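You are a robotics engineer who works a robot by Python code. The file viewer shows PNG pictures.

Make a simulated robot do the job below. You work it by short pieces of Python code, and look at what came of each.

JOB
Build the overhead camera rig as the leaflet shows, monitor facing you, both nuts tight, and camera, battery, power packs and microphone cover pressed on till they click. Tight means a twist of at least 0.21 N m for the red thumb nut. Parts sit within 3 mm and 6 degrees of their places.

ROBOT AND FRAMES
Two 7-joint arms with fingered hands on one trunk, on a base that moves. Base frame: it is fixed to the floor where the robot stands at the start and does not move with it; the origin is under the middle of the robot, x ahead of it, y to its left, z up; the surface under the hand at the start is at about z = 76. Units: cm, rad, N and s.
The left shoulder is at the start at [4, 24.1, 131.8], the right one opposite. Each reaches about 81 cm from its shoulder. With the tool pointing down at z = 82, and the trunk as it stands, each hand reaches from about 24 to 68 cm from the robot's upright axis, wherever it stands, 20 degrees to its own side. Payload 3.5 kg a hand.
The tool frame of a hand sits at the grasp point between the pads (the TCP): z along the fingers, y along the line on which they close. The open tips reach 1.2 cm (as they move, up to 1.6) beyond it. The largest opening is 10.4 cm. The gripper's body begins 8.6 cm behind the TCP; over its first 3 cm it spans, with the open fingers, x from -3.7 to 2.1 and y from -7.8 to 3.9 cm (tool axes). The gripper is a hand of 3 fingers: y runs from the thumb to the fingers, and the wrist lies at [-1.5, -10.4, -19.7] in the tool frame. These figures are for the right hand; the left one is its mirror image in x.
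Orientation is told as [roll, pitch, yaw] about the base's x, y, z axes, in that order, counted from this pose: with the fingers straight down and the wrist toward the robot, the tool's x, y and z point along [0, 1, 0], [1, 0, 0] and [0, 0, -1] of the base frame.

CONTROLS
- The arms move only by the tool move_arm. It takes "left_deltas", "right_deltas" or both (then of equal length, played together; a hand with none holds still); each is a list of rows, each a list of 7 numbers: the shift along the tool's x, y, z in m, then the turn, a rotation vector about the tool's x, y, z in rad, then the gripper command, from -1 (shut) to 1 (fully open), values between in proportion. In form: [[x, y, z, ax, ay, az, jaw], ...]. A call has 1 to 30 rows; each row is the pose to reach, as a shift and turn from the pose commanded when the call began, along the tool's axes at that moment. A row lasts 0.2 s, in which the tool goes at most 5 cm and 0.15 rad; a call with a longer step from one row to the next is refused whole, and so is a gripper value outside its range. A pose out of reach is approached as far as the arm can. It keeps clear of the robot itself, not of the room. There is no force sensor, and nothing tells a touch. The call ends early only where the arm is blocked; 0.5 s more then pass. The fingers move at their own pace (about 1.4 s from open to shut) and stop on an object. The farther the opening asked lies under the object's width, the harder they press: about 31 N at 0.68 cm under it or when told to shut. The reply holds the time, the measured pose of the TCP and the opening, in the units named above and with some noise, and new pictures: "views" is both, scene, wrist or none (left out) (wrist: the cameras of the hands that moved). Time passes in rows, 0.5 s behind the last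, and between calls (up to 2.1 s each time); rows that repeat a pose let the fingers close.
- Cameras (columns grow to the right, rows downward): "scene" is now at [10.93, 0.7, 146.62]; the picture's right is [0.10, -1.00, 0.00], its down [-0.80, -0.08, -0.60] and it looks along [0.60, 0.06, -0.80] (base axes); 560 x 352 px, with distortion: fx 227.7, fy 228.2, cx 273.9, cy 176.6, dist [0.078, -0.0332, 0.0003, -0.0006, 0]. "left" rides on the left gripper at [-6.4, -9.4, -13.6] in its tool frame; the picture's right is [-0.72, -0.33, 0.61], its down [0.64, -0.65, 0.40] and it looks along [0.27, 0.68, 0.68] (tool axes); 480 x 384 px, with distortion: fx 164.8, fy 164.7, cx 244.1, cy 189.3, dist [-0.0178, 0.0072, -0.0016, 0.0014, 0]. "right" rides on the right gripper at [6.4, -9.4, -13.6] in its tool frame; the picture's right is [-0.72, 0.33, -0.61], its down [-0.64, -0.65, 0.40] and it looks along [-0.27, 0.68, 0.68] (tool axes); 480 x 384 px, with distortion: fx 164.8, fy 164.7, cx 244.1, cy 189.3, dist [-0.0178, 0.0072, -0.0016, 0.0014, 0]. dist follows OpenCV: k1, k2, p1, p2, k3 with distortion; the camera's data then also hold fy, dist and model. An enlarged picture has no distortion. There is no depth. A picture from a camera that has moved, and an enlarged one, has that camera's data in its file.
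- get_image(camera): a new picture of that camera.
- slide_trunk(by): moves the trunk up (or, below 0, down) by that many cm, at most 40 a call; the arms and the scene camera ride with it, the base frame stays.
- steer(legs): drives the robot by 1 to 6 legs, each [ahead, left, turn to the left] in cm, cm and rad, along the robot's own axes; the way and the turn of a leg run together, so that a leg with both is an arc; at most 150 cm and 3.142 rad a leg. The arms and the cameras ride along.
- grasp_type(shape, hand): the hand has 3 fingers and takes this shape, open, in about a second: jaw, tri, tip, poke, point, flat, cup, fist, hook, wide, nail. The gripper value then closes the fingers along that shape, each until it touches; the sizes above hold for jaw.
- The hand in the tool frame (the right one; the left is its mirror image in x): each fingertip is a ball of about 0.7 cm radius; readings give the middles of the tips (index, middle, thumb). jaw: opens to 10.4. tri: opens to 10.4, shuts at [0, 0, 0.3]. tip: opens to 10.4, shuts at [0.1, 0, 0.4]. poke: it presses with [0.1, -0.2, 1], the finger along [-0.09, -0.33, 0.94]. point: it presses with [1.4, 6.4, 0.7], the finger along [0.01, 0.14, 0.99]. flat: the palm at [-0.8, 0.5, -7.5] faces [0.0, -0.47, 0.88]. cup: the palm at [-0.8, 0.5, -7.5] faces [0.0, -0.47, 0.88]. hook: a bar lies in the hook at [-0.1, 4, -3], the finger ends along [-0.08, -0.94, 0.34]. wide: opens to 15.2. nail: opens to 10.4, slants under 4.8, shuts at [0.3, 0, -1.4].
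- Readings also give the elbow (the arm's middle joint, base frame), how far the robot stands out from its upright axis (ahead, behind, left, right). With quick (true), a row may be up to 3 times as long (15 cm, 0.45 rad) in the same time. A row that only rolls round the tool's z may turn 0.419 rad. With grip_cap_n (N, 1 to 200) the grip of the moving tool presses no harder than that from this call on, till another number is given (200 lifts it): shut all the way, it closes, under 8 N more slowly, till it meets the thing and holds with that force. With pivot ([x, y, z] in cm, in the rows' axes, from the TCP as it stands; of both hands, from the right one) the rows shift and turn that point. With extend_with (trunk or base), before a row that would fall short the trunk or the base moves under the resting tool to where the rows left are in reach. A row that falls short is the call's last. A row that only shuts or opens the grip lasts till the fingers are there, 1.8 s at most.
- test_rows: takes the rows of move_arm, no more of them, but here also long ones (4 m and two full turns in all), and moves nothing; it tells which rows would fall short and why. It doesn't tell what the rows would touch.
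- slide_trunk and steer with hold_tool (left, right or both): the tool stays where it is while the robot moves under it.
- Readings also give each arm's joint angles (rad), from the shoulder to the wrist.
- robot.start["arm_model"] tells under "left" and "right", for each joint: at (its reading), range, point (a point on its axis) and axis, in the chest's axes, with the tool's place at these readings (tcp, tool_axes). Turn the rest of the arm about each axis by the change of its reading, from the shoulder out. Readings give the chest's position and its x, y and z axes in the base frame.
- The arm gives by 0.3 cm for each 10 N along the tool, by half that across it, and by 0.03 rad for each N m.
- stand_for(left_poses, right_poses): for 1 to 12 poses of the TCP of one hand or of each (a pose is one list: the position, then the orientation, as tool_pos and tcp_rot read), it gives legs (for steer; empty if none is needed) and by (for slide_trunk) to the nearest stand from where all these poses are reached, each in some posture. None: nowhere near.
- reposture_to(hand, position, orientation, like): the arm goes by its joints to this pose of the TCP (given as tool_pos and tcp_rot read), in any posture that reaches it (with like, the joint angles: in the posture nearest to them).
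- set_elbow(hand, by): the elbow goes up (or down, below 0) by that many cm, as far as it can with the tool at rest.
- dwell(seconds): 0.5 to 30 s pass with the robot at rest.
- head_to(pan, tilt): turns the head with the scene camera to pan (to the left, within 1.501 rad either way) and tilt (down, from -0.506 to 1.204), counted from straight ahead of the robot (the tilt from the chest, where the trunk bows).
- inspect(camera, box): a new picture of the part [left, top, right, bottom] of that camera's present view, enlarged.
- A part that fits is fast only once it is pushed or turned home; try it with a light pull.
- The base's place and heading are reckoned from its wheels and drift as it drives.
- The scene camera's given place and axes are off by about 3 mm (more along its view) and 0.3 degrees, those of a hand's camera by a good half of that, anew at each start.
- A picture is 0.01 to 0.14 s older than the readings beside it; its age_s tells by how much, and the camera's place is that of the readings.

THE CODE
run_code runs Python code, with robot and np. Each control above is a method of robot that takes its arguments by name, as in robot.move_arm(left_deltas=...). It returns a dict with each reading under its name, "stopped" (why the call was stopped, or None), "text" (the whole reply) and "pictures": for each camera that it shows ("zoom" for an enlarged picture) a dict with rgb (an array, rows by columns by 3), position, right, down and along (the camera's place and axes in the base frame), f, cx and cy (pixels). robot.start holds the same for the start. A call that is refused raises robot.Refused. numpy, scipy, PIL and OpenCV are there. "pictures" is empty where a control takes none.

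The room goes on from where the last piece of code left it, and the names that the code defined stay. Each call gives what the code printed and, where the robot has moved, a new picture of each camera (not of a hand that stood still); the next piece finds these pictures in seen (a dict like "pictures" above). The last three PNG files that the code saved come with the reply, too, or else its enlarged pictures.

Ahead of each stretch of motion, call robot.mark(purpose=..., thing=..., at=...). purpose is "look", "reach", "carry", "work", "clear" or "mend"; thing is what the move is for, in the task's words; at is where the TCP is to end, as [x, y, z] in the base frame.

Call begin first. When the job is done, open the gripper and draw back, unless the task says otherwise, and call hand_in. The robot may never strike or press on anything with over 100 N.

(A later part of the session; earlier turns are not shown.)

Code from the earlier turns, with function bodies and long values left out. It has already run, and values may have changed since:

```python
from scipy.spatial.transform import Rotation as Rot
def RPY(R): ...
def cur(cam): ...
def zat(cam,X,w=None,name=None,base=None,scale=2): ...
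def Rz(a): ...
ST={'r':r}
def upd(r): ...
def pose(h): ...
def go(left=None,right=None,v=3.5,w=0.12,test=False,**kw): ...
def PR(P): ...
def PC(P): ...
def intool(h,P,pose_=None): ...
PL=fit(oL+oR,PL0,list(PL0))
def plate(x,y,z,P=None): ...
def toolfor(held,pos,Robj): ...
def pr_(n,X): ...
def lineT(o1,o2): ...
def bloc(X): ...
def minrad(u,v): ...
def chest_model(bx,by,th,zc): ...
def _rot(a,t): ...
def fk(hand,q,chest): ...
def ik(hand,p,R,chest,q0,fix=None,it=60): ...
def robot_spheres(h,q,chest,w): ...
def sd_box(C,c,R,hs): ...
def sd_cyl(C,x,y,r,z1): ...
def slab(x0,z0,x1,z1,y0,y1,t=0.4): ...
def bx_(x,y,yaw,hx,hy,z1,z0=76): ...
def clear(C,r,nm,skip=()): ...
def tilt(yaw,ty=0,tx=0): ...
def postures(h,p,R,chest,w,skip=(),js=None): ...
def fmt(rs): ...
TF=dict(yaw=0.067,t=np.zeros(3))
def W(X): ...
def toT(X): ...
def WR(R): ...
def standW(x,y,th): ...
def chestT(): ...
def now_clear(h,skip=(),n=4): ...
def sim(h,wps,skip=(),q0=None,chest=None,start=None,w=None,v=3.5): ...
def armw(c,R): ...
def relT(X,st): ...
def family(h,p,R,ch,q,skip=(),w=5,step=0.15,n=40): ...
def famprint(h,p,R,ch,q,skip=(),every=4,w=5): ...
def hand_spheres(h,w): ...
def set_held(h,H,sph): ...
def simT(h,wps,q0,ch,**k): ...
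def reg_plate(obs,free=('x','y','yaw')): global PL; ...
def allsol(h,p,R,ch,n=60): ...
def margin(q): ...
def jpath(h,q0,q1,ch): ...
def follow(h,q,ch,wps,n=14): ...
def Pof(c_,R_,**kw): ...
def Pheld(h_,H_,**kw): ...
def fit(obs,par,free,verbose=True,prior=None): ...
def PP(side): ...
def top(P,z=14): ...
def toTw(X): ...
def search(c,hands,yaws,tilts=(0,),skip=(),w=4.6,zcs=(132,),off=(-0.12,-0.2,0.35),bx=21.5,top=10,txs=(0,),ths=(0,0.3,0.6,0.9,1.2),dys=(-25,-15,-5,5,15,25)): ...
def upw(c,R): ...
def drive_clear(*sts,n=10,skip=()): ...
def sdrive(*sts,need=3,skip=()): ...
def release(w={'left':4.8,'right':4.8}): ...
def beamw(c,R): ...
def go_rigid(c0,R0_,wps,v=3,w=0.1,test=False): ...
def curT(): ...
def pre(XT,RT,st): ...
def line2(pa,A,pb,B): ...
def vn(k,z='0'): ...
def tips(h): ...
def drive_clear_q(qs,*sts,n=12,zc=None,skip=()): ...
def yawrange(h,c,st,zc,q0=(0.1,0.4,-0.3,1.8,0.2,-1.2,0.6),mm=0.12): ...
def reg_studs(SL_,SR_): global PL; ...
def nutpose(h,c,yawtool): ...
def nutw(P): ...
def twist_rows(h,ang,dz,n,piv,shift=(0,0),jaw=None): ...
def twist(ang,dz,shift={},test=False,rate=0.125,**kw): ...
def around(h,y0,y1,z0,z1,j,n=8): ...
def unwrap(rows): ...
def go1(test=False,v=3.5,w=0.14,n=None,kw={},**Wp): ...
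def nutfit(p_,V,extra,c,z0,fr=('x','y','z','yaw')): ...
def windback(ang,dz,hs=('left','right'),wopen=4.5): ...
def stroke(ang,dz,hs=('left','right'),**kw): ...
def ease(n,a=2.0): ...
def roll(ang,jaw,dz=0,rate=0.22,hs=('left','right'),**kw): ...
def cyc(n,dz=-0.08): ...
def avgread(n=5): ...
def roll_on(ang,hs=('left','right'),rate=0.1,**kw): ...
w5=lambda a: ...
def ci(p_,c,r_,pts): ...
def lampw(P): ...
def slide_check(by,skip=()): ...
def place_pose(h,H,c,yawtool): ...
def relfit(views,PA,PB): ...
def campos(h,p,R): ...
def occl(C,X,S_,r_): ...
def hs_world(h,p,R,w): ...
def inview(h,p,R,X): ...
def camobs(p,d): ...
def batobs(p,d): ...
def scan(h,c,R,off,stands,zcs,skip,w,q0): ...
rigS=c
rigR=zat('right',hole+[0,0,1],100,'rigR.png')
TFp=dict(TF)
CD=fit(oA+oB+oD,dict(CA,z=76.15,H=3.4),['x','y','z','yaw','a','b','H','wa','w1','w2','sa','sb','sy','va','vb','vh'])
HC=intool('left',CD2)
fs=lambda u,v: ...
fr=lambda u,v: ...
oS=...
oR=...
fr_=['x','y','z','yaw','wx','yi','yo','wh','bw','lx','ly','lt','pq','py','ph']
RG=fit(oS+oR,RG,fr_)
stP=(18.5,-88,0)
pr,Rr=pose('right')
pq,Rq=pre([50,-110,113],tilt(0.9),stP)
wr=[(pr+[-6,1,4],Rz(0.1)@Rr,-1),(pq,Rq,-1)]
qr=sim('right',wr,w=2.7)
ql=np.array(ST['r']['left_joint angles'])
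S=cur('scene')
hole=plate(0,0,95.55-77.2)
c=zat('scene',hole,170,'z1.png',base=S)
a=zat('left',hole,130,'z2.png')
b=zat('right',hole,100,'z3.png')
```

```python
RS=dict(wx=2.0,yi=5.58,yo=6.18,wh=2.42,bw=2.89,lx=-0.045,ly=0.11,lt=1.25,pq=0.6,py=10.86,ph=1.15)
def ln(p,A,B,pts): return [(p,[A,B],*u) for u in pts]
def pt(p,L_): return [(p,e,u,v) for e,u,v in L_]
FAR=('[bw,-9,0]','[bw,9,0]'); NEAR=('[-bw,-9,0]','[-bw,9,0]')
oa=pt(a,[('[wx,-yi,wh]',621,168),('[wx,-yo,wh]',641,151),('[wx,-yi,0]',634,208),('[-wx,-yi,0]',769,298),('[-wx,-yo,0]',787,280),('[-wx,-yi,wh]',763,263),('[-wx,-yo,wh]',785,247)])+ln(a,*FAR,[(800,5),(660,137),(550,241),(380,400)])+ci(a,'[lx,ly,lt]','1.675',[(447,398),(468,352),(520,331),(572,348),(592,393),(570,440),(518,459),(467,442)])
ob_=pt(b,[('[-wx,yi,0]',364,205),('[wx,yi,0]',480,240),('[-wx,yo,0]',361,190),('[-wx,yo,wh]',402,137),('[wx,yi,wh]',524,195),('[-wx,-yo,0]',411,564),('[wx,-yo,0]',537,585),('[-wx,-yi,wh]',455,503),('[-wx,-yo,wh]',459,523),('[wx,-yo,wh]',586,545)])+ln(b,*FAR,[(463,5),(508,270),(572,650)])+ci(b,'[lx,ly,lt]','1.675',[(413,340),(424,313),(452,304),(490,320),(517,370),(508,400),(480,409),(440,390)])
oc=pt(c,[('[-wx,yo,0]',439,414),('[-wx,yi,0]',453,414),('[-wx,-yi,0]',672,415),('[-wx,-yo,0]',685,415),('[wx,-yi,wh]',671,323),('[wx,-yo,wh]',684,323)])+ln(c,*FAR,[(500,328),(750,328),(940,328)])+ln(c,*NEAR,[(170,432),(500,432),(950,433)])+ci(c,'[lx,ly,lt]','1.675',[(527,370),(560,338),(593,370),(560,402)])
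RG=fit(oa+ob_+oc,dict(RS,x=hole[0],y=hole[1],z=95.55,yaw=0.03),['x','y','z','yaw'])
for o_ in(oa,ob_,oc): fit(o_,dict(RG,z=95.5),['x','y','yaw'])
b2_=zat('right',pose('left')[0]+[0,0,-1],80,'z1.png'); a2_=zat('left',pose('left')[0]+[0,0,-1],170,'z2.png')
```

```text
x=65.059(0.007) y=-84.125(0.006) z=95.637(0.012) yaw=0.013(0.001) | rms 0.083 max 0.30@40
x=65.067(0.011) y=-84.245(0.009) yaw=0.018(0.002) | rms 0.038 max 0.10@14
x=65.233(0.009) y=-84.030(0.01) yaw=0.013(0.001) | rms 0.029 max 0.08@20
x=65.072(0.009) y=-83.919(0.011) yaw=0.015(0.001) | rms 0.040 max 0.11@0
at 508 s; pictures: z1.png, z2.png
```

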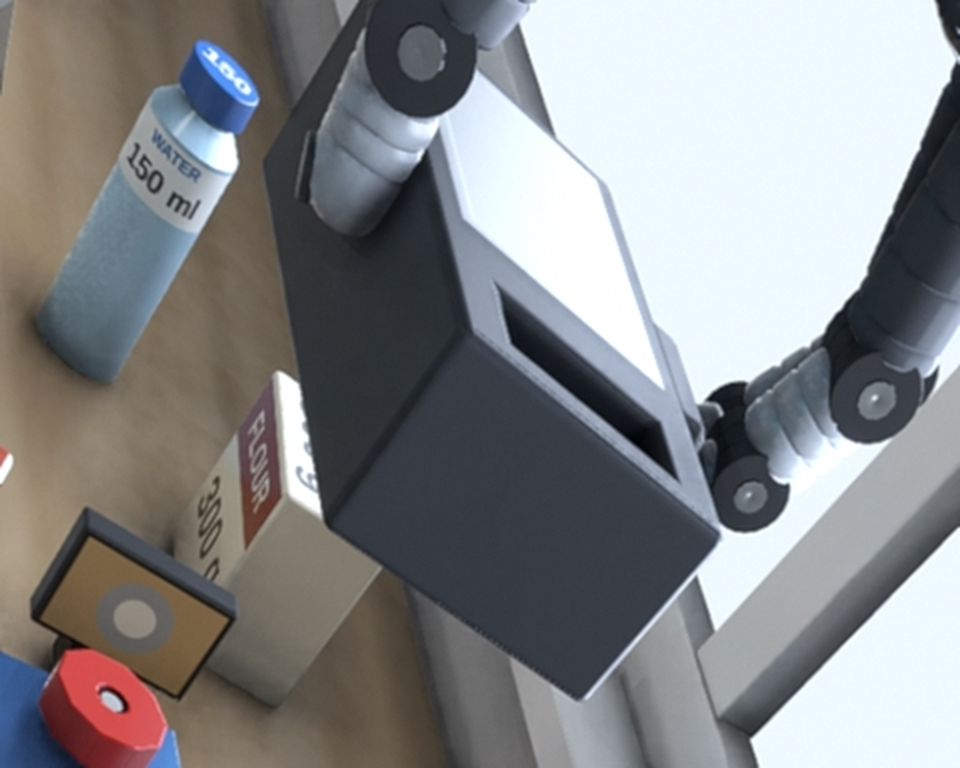

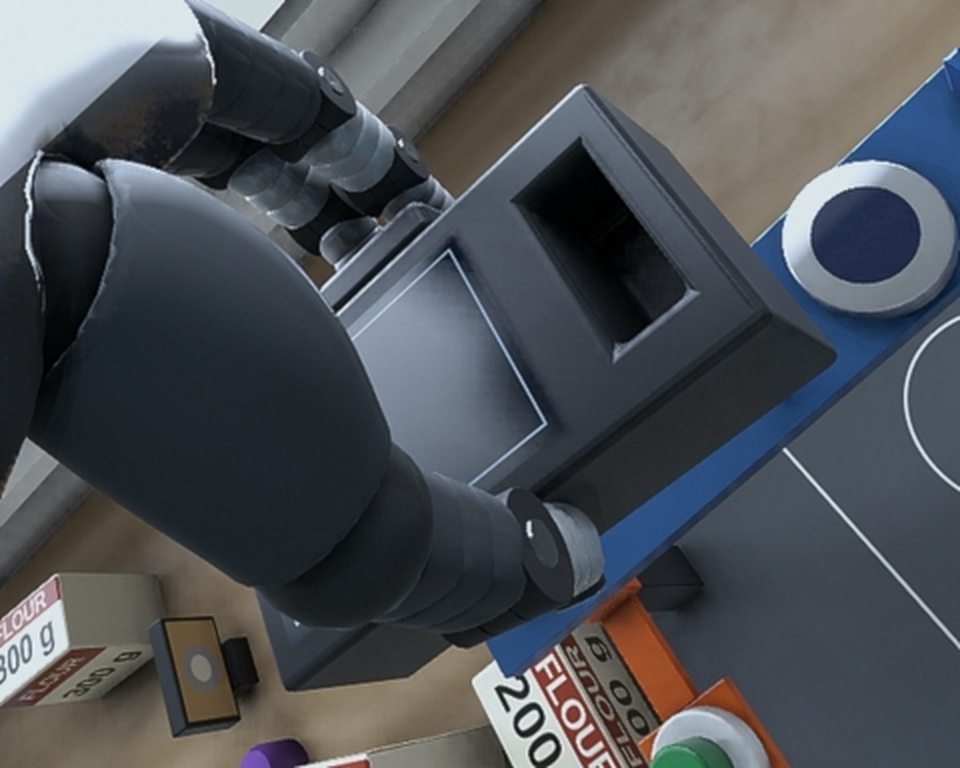

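```python
def regrig(P):
    global PL
    PL=dict(PL,x=P['x'],y=P['y'],yaw=P['yaw']); TF['yaw']=PL['yaw']; TF['t']=np.r_[(PC(PL)-Rz(PL['yaw'])@np.array([61.7,-87.4,0]))[:2],0]
regrig(RG)
k1=camobs(a2_,dict(br=(584,82),fr=(770,315),fl=(286,692),w3=(547,427),w4=(450,250),s1=(511,200),s4=(582,136),s3=(700,292),s2=(612,363),fr0=(840,356),fl0=(408,678)))
k2=camobs(b2_,dict(fr=(469,329),br=(724,535),fr0=(325,526),br0=(583,703),fl0=(263,163),s2=(496,285),s3=(505,343),s1=(660,418),s4=(683,485)))
k3=camobs(c,dict(br=(499,196),fr0=(487,357),fl0=(226,338)))
shape=['a','b','H','wa','w1','w2','sa','sb','sy','va','vb','vh']
P0=Pheld('left',HC,**{k:CD[k] for k in shape})
K=fit(k1+k2+k3,P0,['x','y','z','yaw','rx','ry','a','b','H','sa','sb','sy'])
intool('left',K)
for k_ in(k1,k2): intool('left',fit(k_,K,['x','y','z','yaw','rx','ry']))
```

```text
x=61.487(0.013) y=-76.104(0.012) z=111.785(0.017) yaw=-0.080(0.002) rx=-0.049(0.003) ry=0.025(0.003) a=2.701(0.01) b=5.381(0.015) H=3.430(0.021) sa=1.784(0.012) sb=0.857(0.013) sy=-4.025(0.02) | rms 0.103 max 0.39@22
left in tool: origin [-0.11 -0.37  2.26] rot vs upright [-0.053 -0.099  0.008]
x=61.459(0.026) y=-76.200(0.021) z=111.647(0.036) yaw=-0.083(0.003) rx=-0.065(0.004) ry=0.036(0.006) | rms 0.035 max 0.08@0
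left in tool: origin [-0.21 -0.37  2.4 ] rot vs upright [-0.069 -0.089  0.004]
x=61.493(0.055) y=-76.182(0.098) z=111.856(0.042) yaw=-0.079(0.003) rx=-0.049(0.003) ry=0.025(0.004) | rms 0.038 max 0.06@5
left in tool: origin [-0.19 -0.36  2.19] rot vs upright [-0.053 -0.099  0.008]
at 508 s; pictures: none, as the robot has not moved
```

```python
HC=intool('left',K)
upd(robot.slide_trunk(by=-11))
hole=np.array([RG['x'],RG['y']-0.05,95.55])
ph,Rh=toolfor(HC,hole+[0,0,3.3],0.015); print(ph,RPY(Rh))
pl,Rl=pose('left')
wl=[(ph+[-0.5,1,1.2],Rh,-1),(ph,Rh,-1)]
sim('left',wl,skip=('walls',),w=6)
go(left=wl,v=2.2)
a=zat('left',hole+[0,-2,4],190,'z1.png'); b=zat('right',hole+[0,-1,3],90,'z2.png'); c=zat('scene',hole+[0,0,3],70,'z3.png')
```

```text
left in tool: origin [-0.11 -0.37  2.26] rot vs upright [-0.053 -0.099  0.008]
[ 65.649 -84.175 101.07 ] [0.053 0.099 0.013]
sim left end q [ 0.24 -0.28 -0.53  1.57 -0.43 -1.45  0.49] [(2.2, 'beam', 'hand', [62.0, -87.0, 101.0]), (6.0, 'postL', 'hand', [59.0, -81.0, 103.0]), (11.4, 'packL', 'hand', [59.0, -81.0, 103.0]), (11.5, 'postR', 'hand', [62.0, -87.0, 101.0])]
left at [65.64, -84.26, 100.96] [0.052, 0.106, 0.011] w 5.75 err [-0.01 -0.09 -0.11]
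at 511 s; pictures: scene, right, left, z1.png, z2.png, z3.png
```

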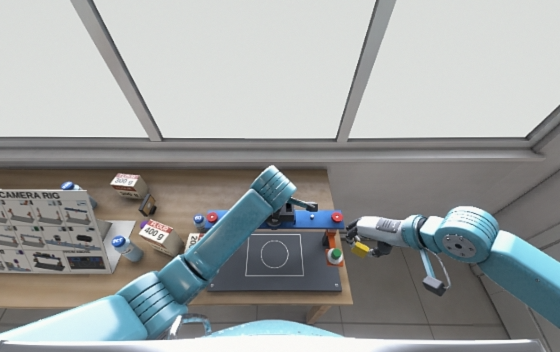

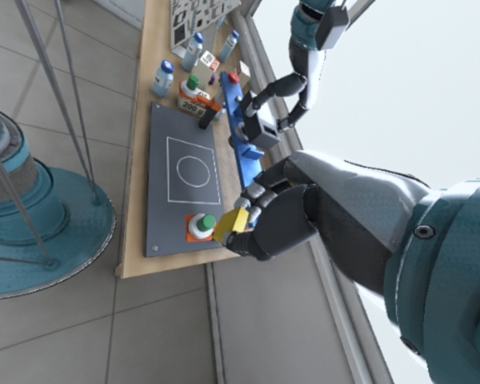

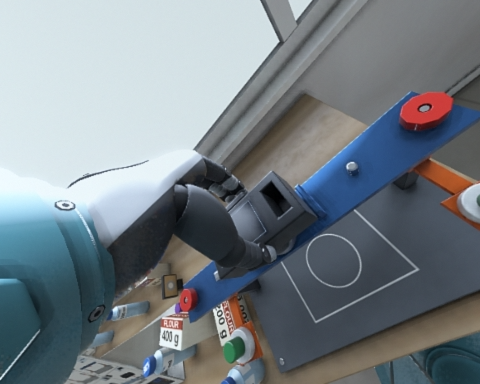

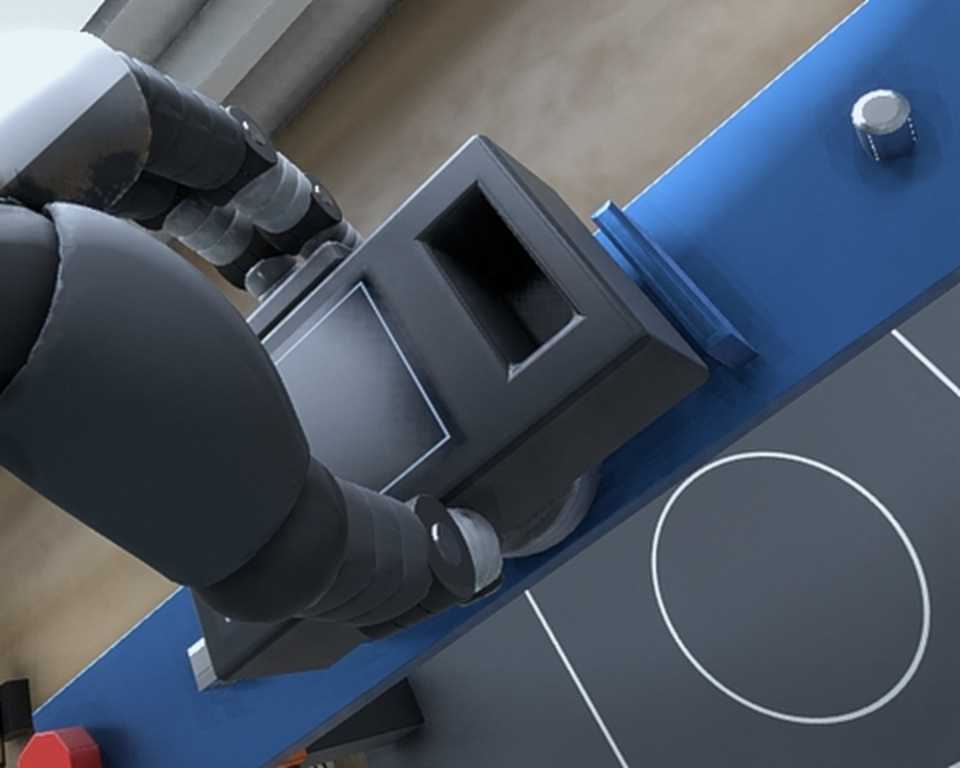

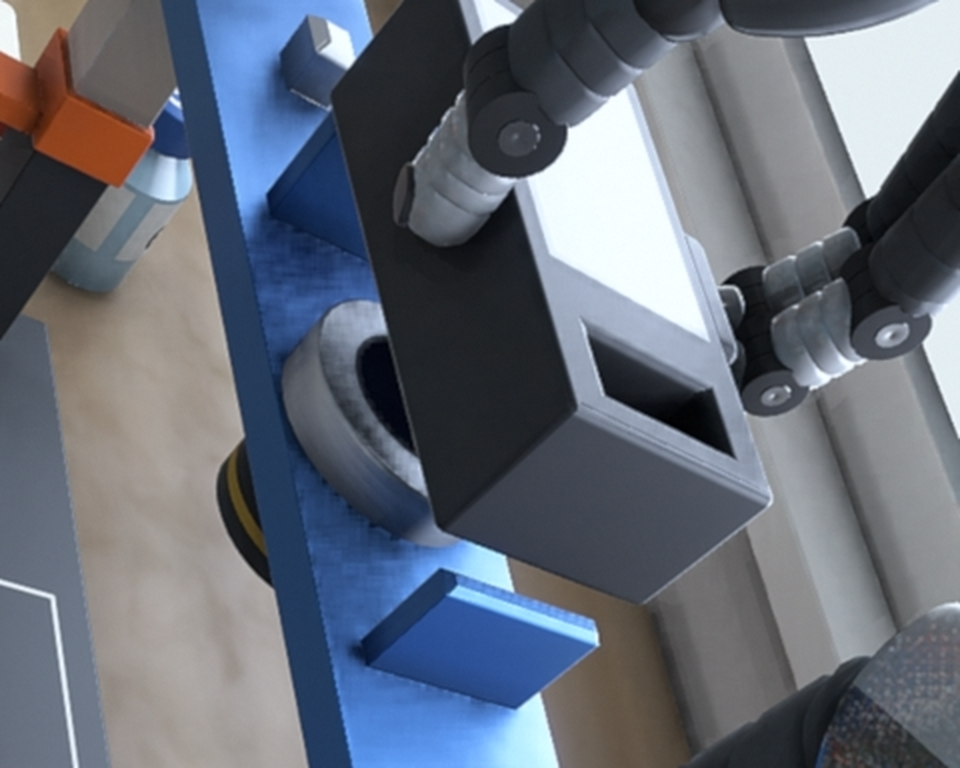

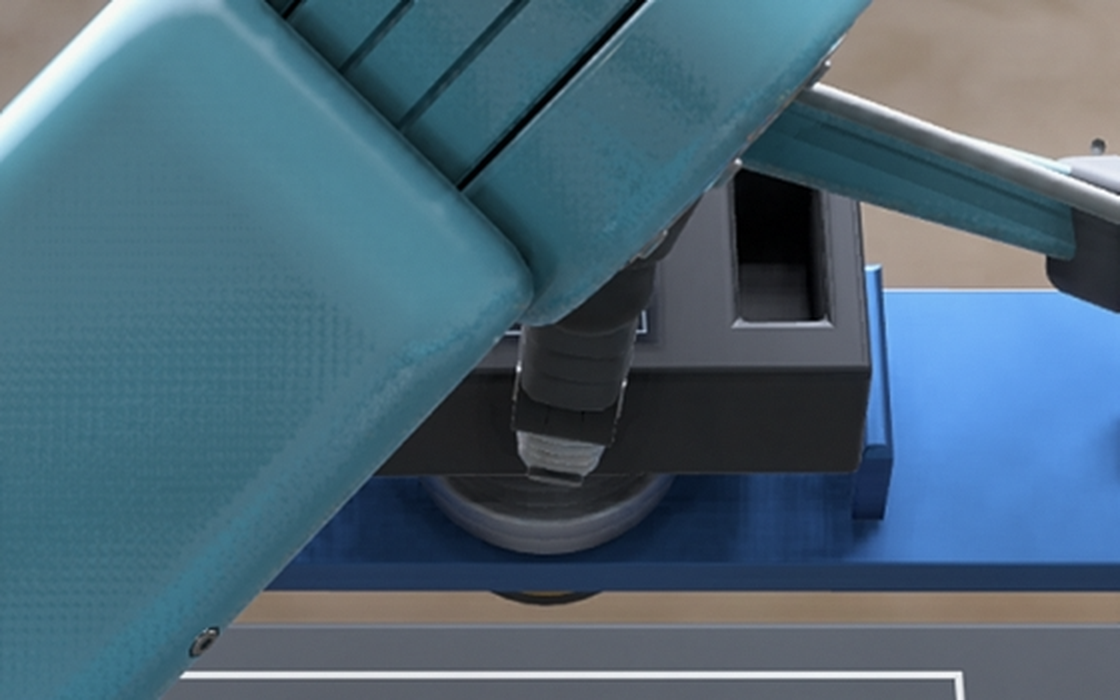

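```python
Ka=camobs(a,dict(br=(479,133),fr=(647,334),fl=(219,684),w3=(449,437),w4=(362,282),s1=(416,238),s4=(479,179),s3=(586,317),s2=(508,381),fr0=(711,372),fl0=(329,670)))
Ra=pt(a,[('[wx,-yi,wh]',591,216),('[wx,-yo,wh]',611,201),('[-wx,-yi,0]',737,371),('[-wx,-yo,0]',758,354),('[-wx,-yi,wh]',707,349),('[-wx,-yo,wh]',731,332)])+ln(a,*FAR,[(865,3),(750,103),(630,203),(170,596),(45,701)])+ln(a,*NEAR,[(955,266),(800,374),(300,738)])
Ra=Ra[:11]
Kb=camobs(b,dict(fr=(578,401),br=(774,501),fr0=(437,528),br0=(641,605),fl0=(331,94),s2=(580,316),s3=(604,394),s1=(711,387),s4=(739,460)))
Rb_=pt(b,[('[-wx,yi,0]',270,217),('[-wx,yo,0]',267,197),('[-wx,-yo,0]',366,665),('[wx,-yo,0]',517,709),('[-wx,-yi,0]',361,640),('[-wx,-yi,wh]',440,568),('[-wx,-yo,wh]',449,596),('[wx,-yo,wh]',600,642),('[-pq,py-pq,0]',289,90),('[-pq,py+pq,ph]',305,15)])+ln(b,*FAR,[(366,10),(511,575),(557,760)])+ln(b,*NEAR,[(195,10),(262,330),(350,760)])
Kc=camobs(c,dict(fr=(871,369),fr0=(859,472),s2=(730,329),s3=(836,328),w3=(646,332)))+ln(c,'[-a,b,0]','[-a,-b,0]',[(400,474),(700,473)])
Rc_=pt(c,[('[-wx,-yi,0]',851,519),('[-wx,-yo,0]',884,519),('[-wx,-yo,wh]',893,458),('[wx,-yo,wh]',882,266)])+ln(c,*FAR,[(900,290),(1040,290)])+ln(c,*NEAR,[(280,563),(700,563),(1110,563)])
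PK=Pheld('left',HC,**{k:K[k] for k in shape})
PK=fit(Ka+Kb+Kc,PK,['x','y','z','yaw','rx','ry']); RG=fit(Ra+Rb_+Rc_,RG,['x','y','z','yaw'])
for k_,r_ in((Ka,Ra),(Kb,Rb_)):
    fit(k_,PK,['x','y','z','yaw','rx','ry']); fit(r_,dict(RG,rx=0,ry=0),['x','y','yaw'])
fit(Kc,PK,['x','y','yaw']); fit(Rc_,RG,['x','y','yaw'])
off=relfit([(Ka,Ra),(Kb,Rb_),(Kc,Rc_)],PK,RG)
```

```text
x=65.142(0.012) y=-84.292(0.011) z=98.695(0.013) yaw=0.013(0.002) rx=-0.023(0.002) ry=0.018(0.003) | rms 0.133 max 0.41@22
x=65.138(0.009) y=-84.218(0.009) z=95.605(0.012) yaw=0.011(0.001) | rms 0.108 max 0.31@27
x=65.107(0.025) y=-84.424(0.024) z=98.698(0.035) yaw=0.028(0.003) rx=-0.014(0.005) ry=0.021(0.006) | rms 0.039 max 0.08@0
x=65.101(0.011) y=-84.388(0.012) yaw=0.016(0.001) | rms 0.034 max 0.07@3
x=65.051(0.065) y=-84.376(0.07) z=98.890(0.046) yaw=0.017(0.004) rx=-0.012(0.003) ry=0.020(0.004) | rms 0.033 max 0.06@0
x=65.249(0.011) y=-84.167(0.013) yaw=0.014(0.001) | rms 0.042 max 0.12@7
x=65.045(0.019) y=-83.983(0.017) yaw=0.015(0.005) | rms 0.046 max 0.11@2
x=65.007(0.017) y=-83.903(0.015) yaw=0.016(0.002) | rms 0.009 max 0.02@3
offset [ 0.02  0.08 -3.15] res [0.01, 0.02, 0.01]
at 511 s; pictures: none, as the robot has not moved
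```

```python
pl,Rl=pose('left')
dR=Rot.from_rotvec([0.013,-0.02,-0.004]).as_matrix(); cK=PC(PK)+[0,0,0.5]
p1=cK+dR@(pl-cK)+[0.0,0.12,0]; R1=dR@Rl
go(left=[(p1+[0,0,-0.3],R1,-1),(p1+[0,0,-1.35],R1,-1)],v=0.45)
a=zat('left',hole+[0,-2,3],190,'z1.png'); b=zat('right',hole+[0,-1,2],90,'z2.png'); c=zat('scene',hole+[0,-3,2],50,'z3.png')
```

```text
left at [65.67, -84.16, 99.72] [0.064, 0.086, 0.011] w 5.75 err [0.07 0.   0.1 ]
at 513 s; pictures: scene, left, z1.png, z2.png, z3.png
```

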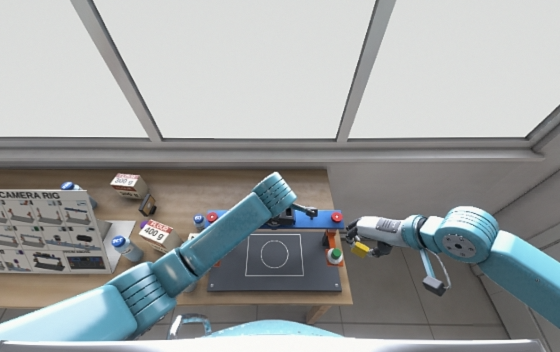

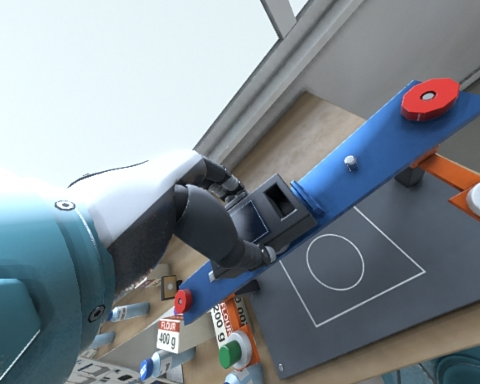

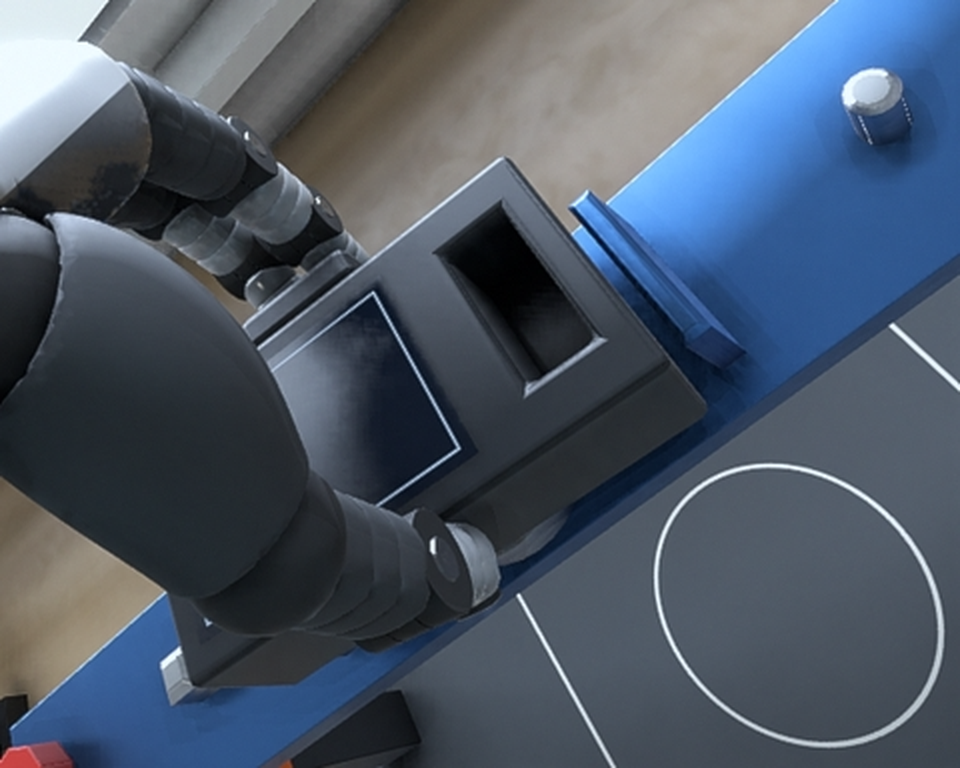

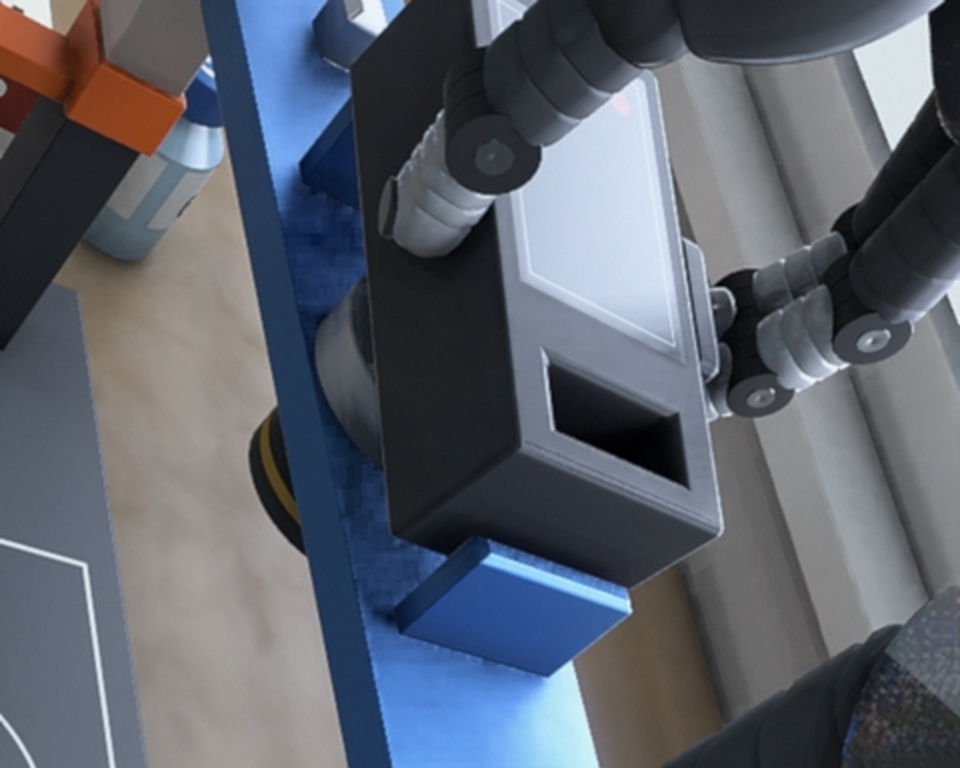

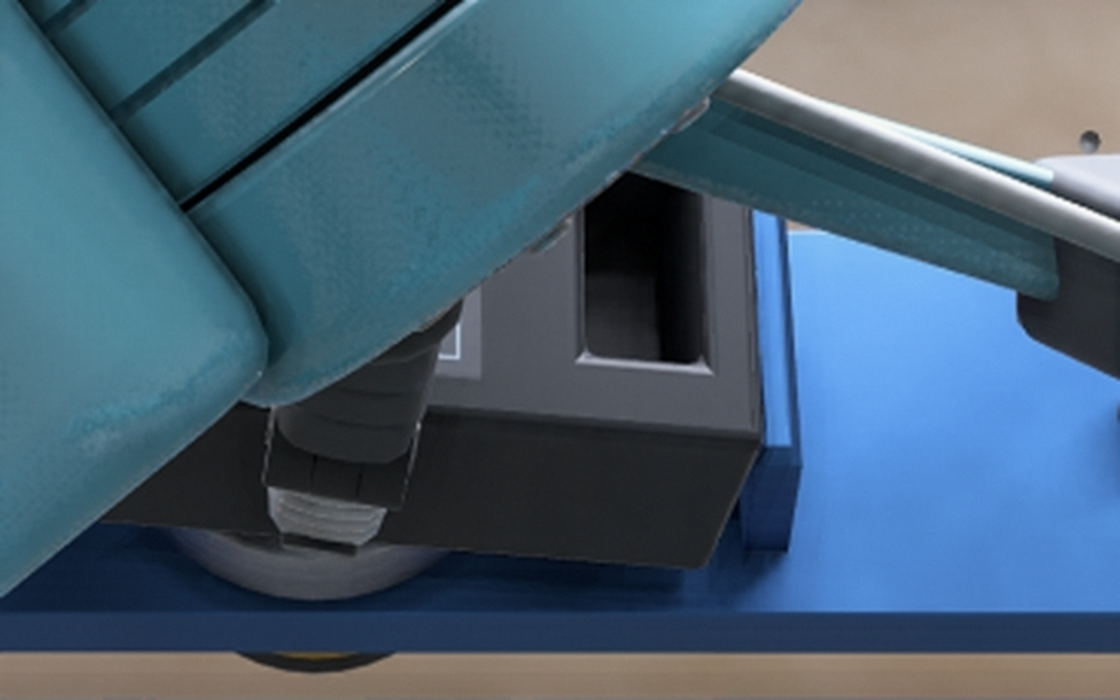

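```python
Ka2=camobs(a,dict(br=(505,155),fr=(672,362),fl=(194,688),w3=(460,448),w4=(375,292),w2=(207,624),s1=(435,254),s4=(502,201),s3=(608,340),s2=(524,398),fr0=(709,412),fl0=(297,686)))
Ra2=pt(a,[('[wx,-yi,wh]',569,208),('[wx,-yo,wh]',589,191),('[-wx,-yi,0]',726,372),('[-wx,-yo,0]',747,353),('[-wx,-yi,wh]',685,345),('[-wx,-yo,wh]',713,326)])+ln(a,*FAR,[(835,3),(720,103),(612,200),(160,598),(20,722)])
Kb2=camobs(b,dict(fr=(520,447),br=(725,535),fr0=(391,535),fl0=(350,70),s2=(542,347),s3=(553,432),s1=(679,412),s4=(690,490),w3=(530,275),w4=(674,347)))
Rb2=pt(b,[('[-wx,yi,0]',303,185),('[-wx,yo,0]',300,165),('[-wx,-yo,0]',399,632),('[wx,-yo,0]',549,676),('[-wx,-yi,0]',394,607),('[-wx,-yi,wh]',472,536),('[-wx,-yo,wh]',481,564),('[wx,-yo,wh]',632,610)])+ln(b,*FAR,[(577,680),(597,760)])+ln(b,*NEAR,[(230,10),(295,300),(390,760)])
Kc2=camobs(c,dict(fr=(762,437),fr0=(708,569),s2=(574,363),s3=(714,373),w3=(459,359)))+ln(c,'[-a,b,0]','[-a,-b,0]',[(110,521),(500,551)])
Rc2=pt(c,[('[-wx,-yi,0]',743,549),('[-wx,-yo,0]',789,550),('[-wx,-yo,wh]',802,466)])+ln(c,*FAR,[(800,230)])+ln(c,*NEAR,[(50,611),(700,611),(1110,612)])
PK2=fit(Ka2+Kb2+Kc2,dict(PK,rx=0.13,z=97.9),['x','y','z','yaw','rx','ry']); RG2=fit(Ra2+Rb2+Rc2,RG,['x','y','z','yaw'])
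for k_ in(Ka2,Kb2): fit(k_,PK2,['x','y','z','yaw','rx','ry'])
off=relfit([(Ka2,Ra2),(Kb2,Rb2),(Kc2,Rc2)],PK2,RG2)
for sy_ in(1,-1):
  for sx in(1,-1): print(sx,sy_,(Rz(-0.015)@(-off+PR(PK2)@[sx*K['a'],sy_*K['b'],0])).round(2))
print(ST['r']['left_fingertips']); intool('left',PK2)
```

```text
x=65.141(0.013) y=-83.826(0.011) z=97.487(0.013) yaw=-0.006(0.002) rx=0.126(0.002) ry=0.002(0.003) | rms 0.104 max 0.32@24
x=65.150(0.011) y=-84.142(0.009) z=95.578(0.014) yaw=0.015(0.001) | rms 0.082 max 0.23@24
x=65.074(0.024) y=-83.912(0.023) z=97.499(0.03) yaw=-0.002(0.003) rx=0.125(0.005) ry=0.010(0.006) | rms 0.045 max 0.09@1
x=65.092(0.069) y=-83.969(0.079) z=97.676(0.051) yaw=-0.002(0.004) rx=0.134(0.004) ry=0.000(0.005) | rms 0.044 max 0.08@0
offset [ 0.03 -0.3  -1.96] res [0.02, 0.01, 0.03]
1 1 [2.79 5.58 2.62]
-1 1 [-2.61  5.69  2.64]
1 -1 [ 2.56 -5.1   1.27]
-1 -1 [-2.84 -4.98  1.29]
[[-0.63, 3.59, 0.45], [1.09, 3.63, 0.45], [0.04, -3.86, 0.26]]
left in tool: origin [ 0.19 -0.33  2.29] rot vs upright [ 0.063 -0.084 -0.011]
at 513 s; pictures: none, as the robot has not moved
```

```python
robot.mark(purpose='mend',thing='camera body caught on the left wall',at=[65.6,-84.3,99.5])
pl,Rl=pose('left'); Rk=PR(PK2); ck=PC(PK2); Hk=(Rl.T@(ck-pl),Rl.T@Rk)
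org=ck+off   # beam centre as seen relative to the body
def bodypose(x,y,z,rx,H=None): return toolfor(H or Hk,org+Rz(0.015)@[x,y,z],Rz(0.015)@Rot.from_rotvec([rx,0,0]).as_matrix())
wl=[(*bodypose(-0.03,-0.05,2.3,0.08),-1),(*bodypose(-0.03,-0.09,2.05,0.03),-1),(*bodypose(-0.03,-0.08,1.8,0.0),-1)]
for w_ in wl: print(w_[0].round(2),RPY(w_[1]))
go(left=wl,v=0.3,w=0.025)
a=zat('left',hole+[0,-2,3],190,'z1.png'); b=zat('right',hole+[0,-1,2],90,'z2.png'); c=zat('scene',hole+[0,-3,2],50,'z3.png')
```

```text
[ 65.67 -84.39 100.08] [0.018 0.084 0.028]
[ 65.67 -84.32  99.84] [-0.032  0.084  0.024]
[ 65.67 -84.24  99.59] [-0.062  0.084  0.021]
left at [65.72, -84.33, 99.45] [-0.056, 0.079, 0.019] w 5.75 err [ 0.05 -0.09 -0.14]
at 514 s; pictures: scene, left, z1.png, z2.png, z3.png
```

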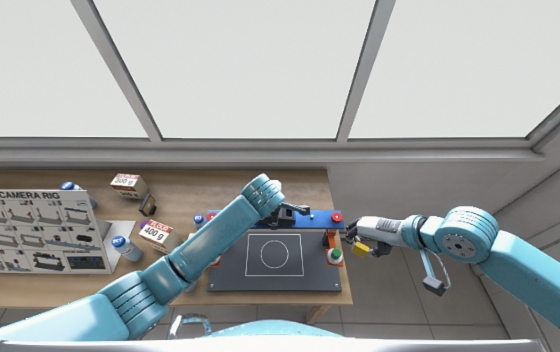

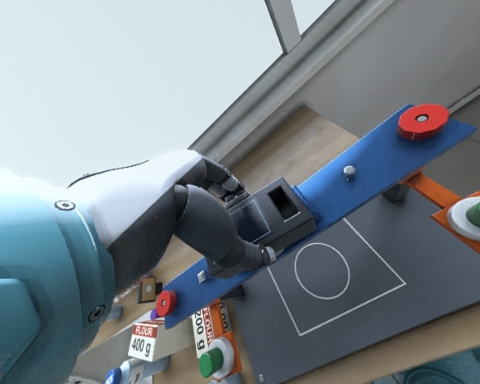

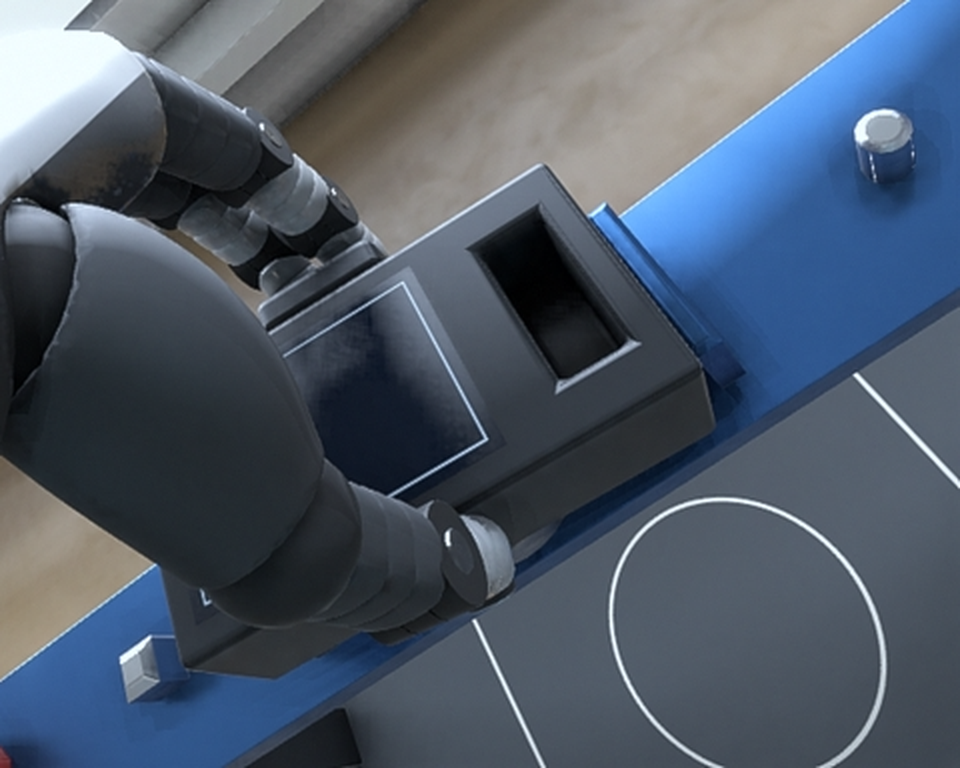

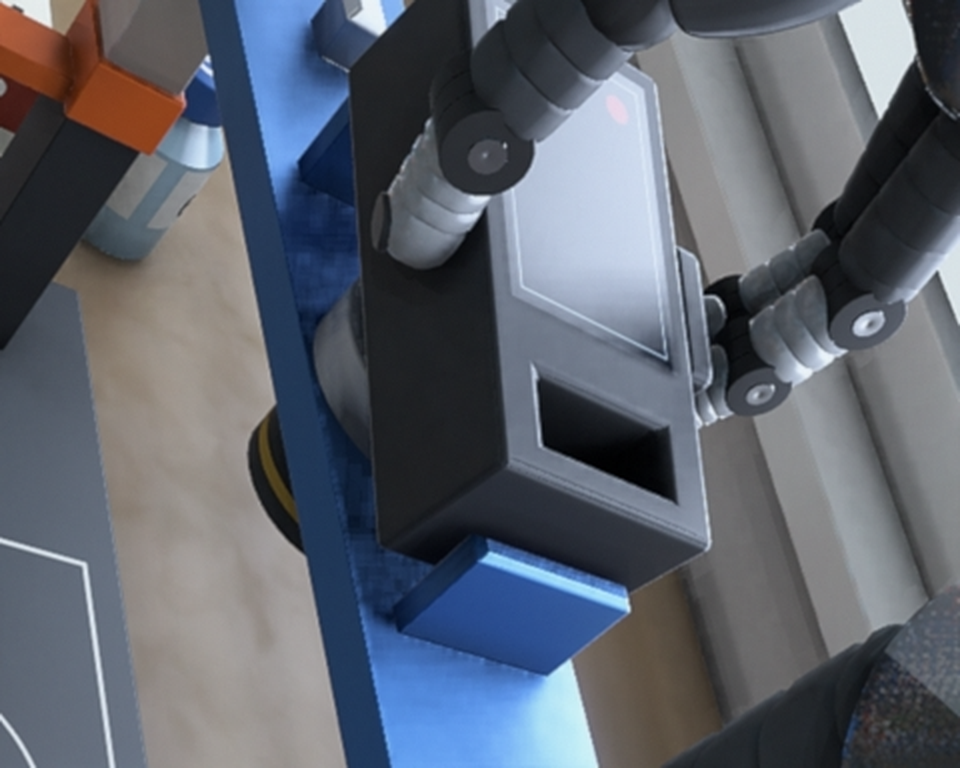

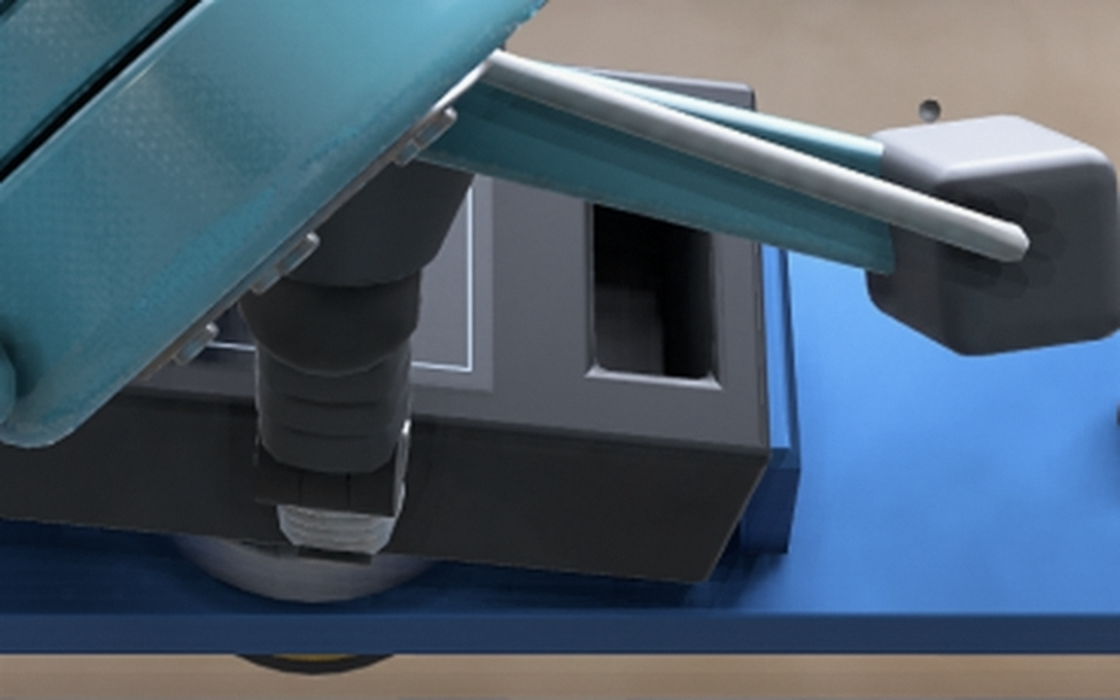

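```python
Ka3=camobs(a,dict(br=(544,163),fr=(703,367),fl=(185,671),w3=(487,440),w4=(404,282),w2=(204,604),s1=(468,248),s4=(541,204),s3=(641,343),s2=(555,393),fr0=(715,431),fl0=(276,679)))
Ra3=pt(a,[('[wx,-yi,wh]',587,216),('[wx,-yo,wh]',607,203),('[-wx,-yi,0]',724,391),('[-wx,-yo,0]',746,374),('[-wx,-yo,wh]',724,346),('[-pq,py+pq,ph]',129,704),('[pq,py+pq,ph]',118,658)])+ln(a,*FAR,[(905,3),(760,113),(625,213),(150,568),(10,673)])
Kb3=camobs(b,dict(fr=(505,466),br=(712,549),fr0=(377,544),fl0=(348,71),s2=(531,362),s3=(540,448),s1=(669,425),s4=(679,505),w3=(522,288),w4=(666,360)))
Rb3=pt(b,[('[-wx,yi,0]',302,185),('[-wx,yo,0]',299,165),('[-wx,-yo,0]',398,632),('[wx,-yo,0]',548,675),('[-wx,-yi,0]',393,607),('[-wx,-yi,wh]',471,536),('[-wx,-yo,wh]',480,564),('[wx,-yo,wh]',631,610)])+ln(b,*FAR,[(576,680),(596,760)])+ln(b,*NEAR,[(229,10),(294,300),(389,760)])
Kc3=camobs(c,dict(fr=(771,455),br=(755,85),fr0=(706,583),s2=(583,376),s3=(724,388),w3=(470,370)))+ln(c,'[-a,b,0]','[-a,-b,0]',[(20,518),(500,563)])
Rc3=pt(c,[('[-wx,-yi,0]',742,552),('[-wx,-yo,0]',788,552),('[-wx,-yo,wh]',801,468)])+ln(c,*NEAR,[(50,613),(700,613),(1110,614)])
PK3=fit(Ka3+Kb3+Kc3,dict(PK2,rx=0.18),['x','y','z','yaw','rx','ry']); RG3=fit(Ra3+Rb3+Rc3,RG,['x','y','z','yaw'])
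for k_ in(Ka3,Kb3): fit(k_,PK3,['x','y','z','yaw','rx','ry'])
off=relfit([(Ka3,Ra3),(Kb3,Rb3),(Kc3,Rc3)],PK3,RG3)
for sy_ in(1,-1):
  for sx in(1,-1): print(sx,sy_,(Rz(-0.015)@(-off+PR(PK3)@[sx*K['a'],sy_*K['b'],0])).round(2))
print(ST['r']['left_fingertips']); intool('left',PK3)
# length of body against wall gap, from the own camera alone
fit(Ka+Ka2[:0],PK,['x','y','z','yaw','rx','ry','b','H'])
c2=zat('scene',hole+[0,5,2],50,'z3.png'); b2_=zat('right',hole+[-2,5.5,2.5],80,'z2.png',scale=2); a2_=zat('left',hole+[-2,5.5,2.5],80,'z1.png',scale=2)
```

```text
x=65.073(0.012) y=-83.957(0.01) z=97.307(0.013) yaw=-0.008(0.002) rx=0.150(0.002) ry=0.001(0.003) | rms 0.130 max 0.38@25
x=65.109(0.009) y=-84.218(0.009) z=95.553(0.013) yaw=0.013(0.001) | rms 0.116 max 0.33@5
x=65.053(0.022) y=-84.052(0.018) z=97.197(0.029) yaw=-0.002(0.003) rx=0.158(0.005) ry=0.007(0.006) | rms 0.042 max 0.07@2
x=64.999(0.069) y=-84.083(0.078) z=97.555(0.051) yaw=-0.002(0.004) rx=0.165(0.004) ry=-0.002(0.005) | rms 0.049 max 0.12@0
offset [ 0.04 -0.24 -1.78] res [0.03, 0.01, 0.02]
1 1 [2.79 5.5  2.58]
-1 1 [-2.61  5.63  2.59]
1 -1 [ 2.54 -5.14  0.97]
-1 -1 [-2.86 -5.01  0.98]
[[-0.63, 3.59, 0.45], [1.09, 3.63, 0.45], [0.04, -3.86, 0.26]]
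left in tool: origin [ 0.51 -0.47  2.16] rot vs upright [ 0.208 -0.075 -0.032]
x=65.147(0.038) y=-84.397(0.039) z=98.623(0.101) yaw=0.027(0.003) rx=-0.018(0.008) ry=0.020(0.007) b=5.445(0.023) H=3.420(0.077) | rms 0.033 max 0.08@4
at 514 s; pictures: z3.png, z2.png, z1.png
```

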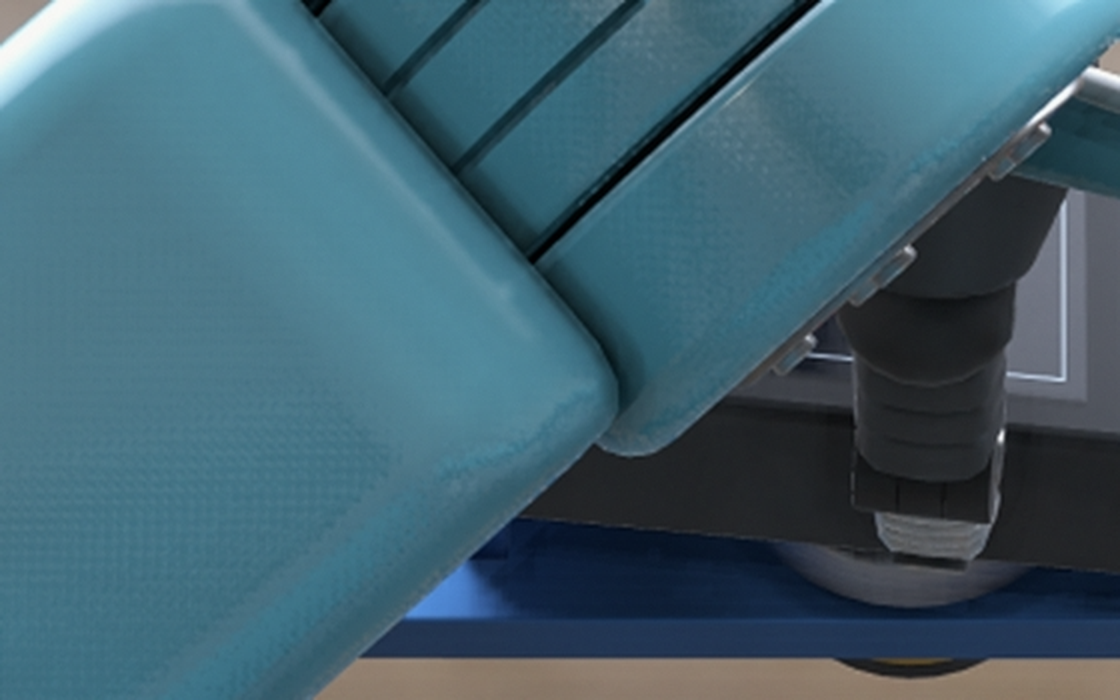

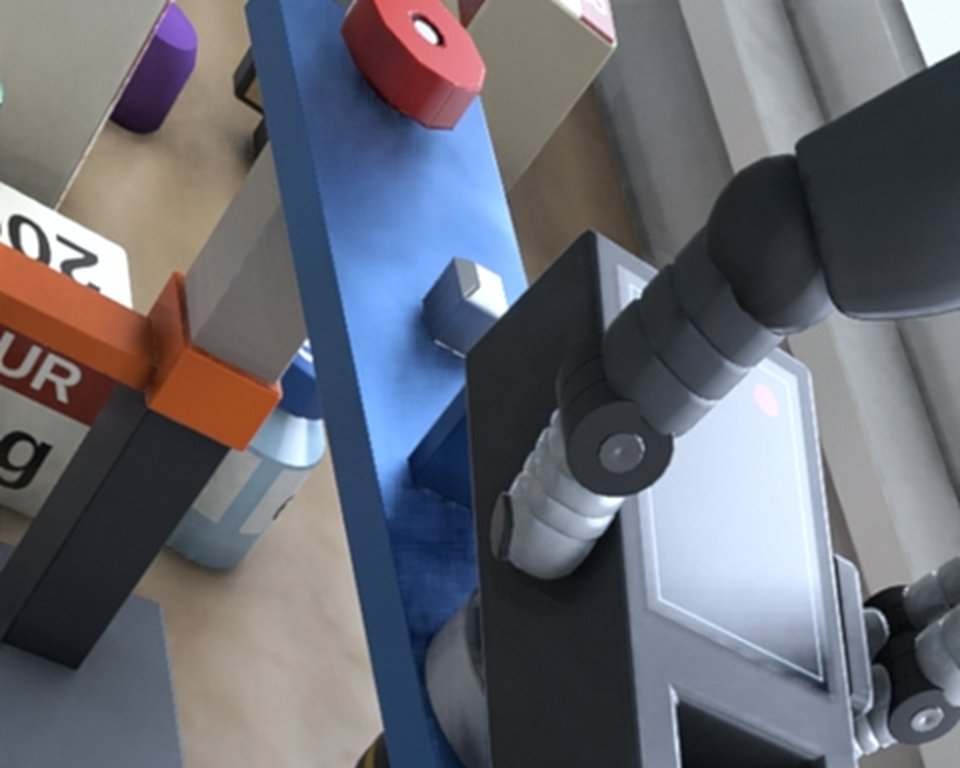

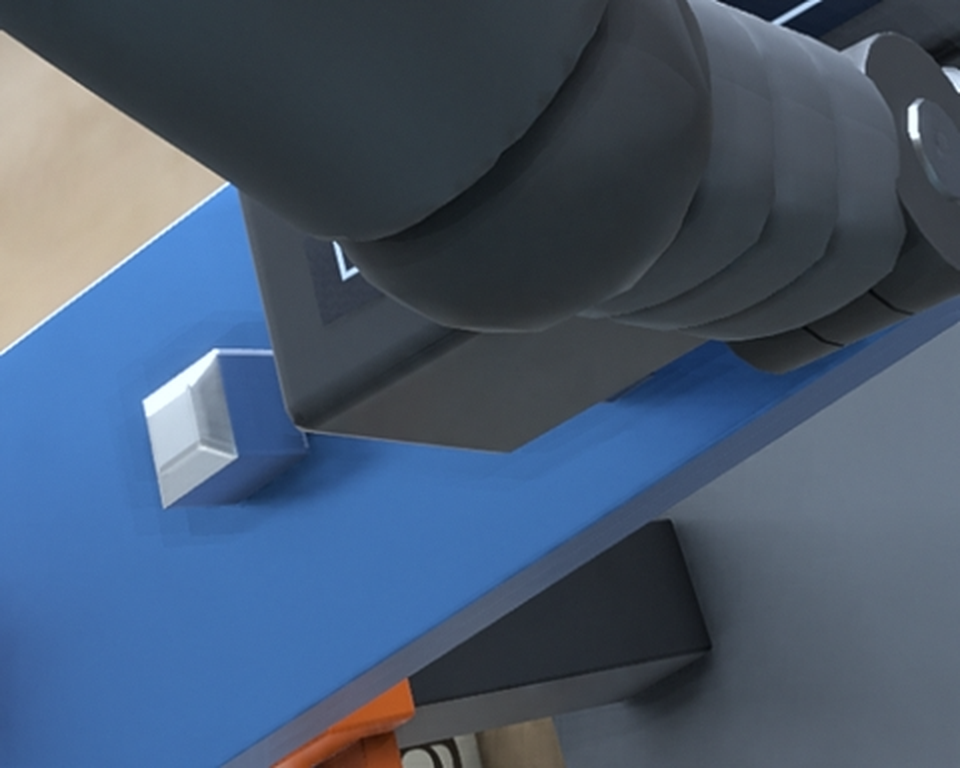

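```python
pl,Rl=pose('left'); Rk=PR(dict(PK3,rx=0.157)); ck=PC(PK3); Hk=(Rl.T@(ck-pl),Rl.T@Rk); org=ck+off
wl=[(*bodypose(-0.04,0.24,2.3,0.15),-1),(*bodypose(-0.03,0.12,2.5,0.12),-1),(*bodypose(-0.03,-0.1,2.45,0.085),-1)]
for w_ in wl: print(w_[0].round(2),RPY(w_[1]))
go(left=wl,v=0.25,w=0.025)
a=zat('left',hole+[0,-2,3],190,'z1.png'); b=zat('right',hole+[0,-1,2],90,'z2.png'); c=zat('scene',hole+[0,-3,2],50,'z3.png')
```

```text
[ 65.72 -84.3   99.97] [-0.063  0.077  0.042]
[ 65.73 -84.36 100.18] [-0.093  0.078  0.039]
[ 65.74 -84.5  100.14] [-0.128  0.079  0.037]
left at [65.71, -84.35, 100.13] [-0.134, 0.081, 0.04] w 5.75 err [-0.03  0.15 -0.01]
at 516 s; pictures: scene, left, z1.png, z2.png, z3.png
```

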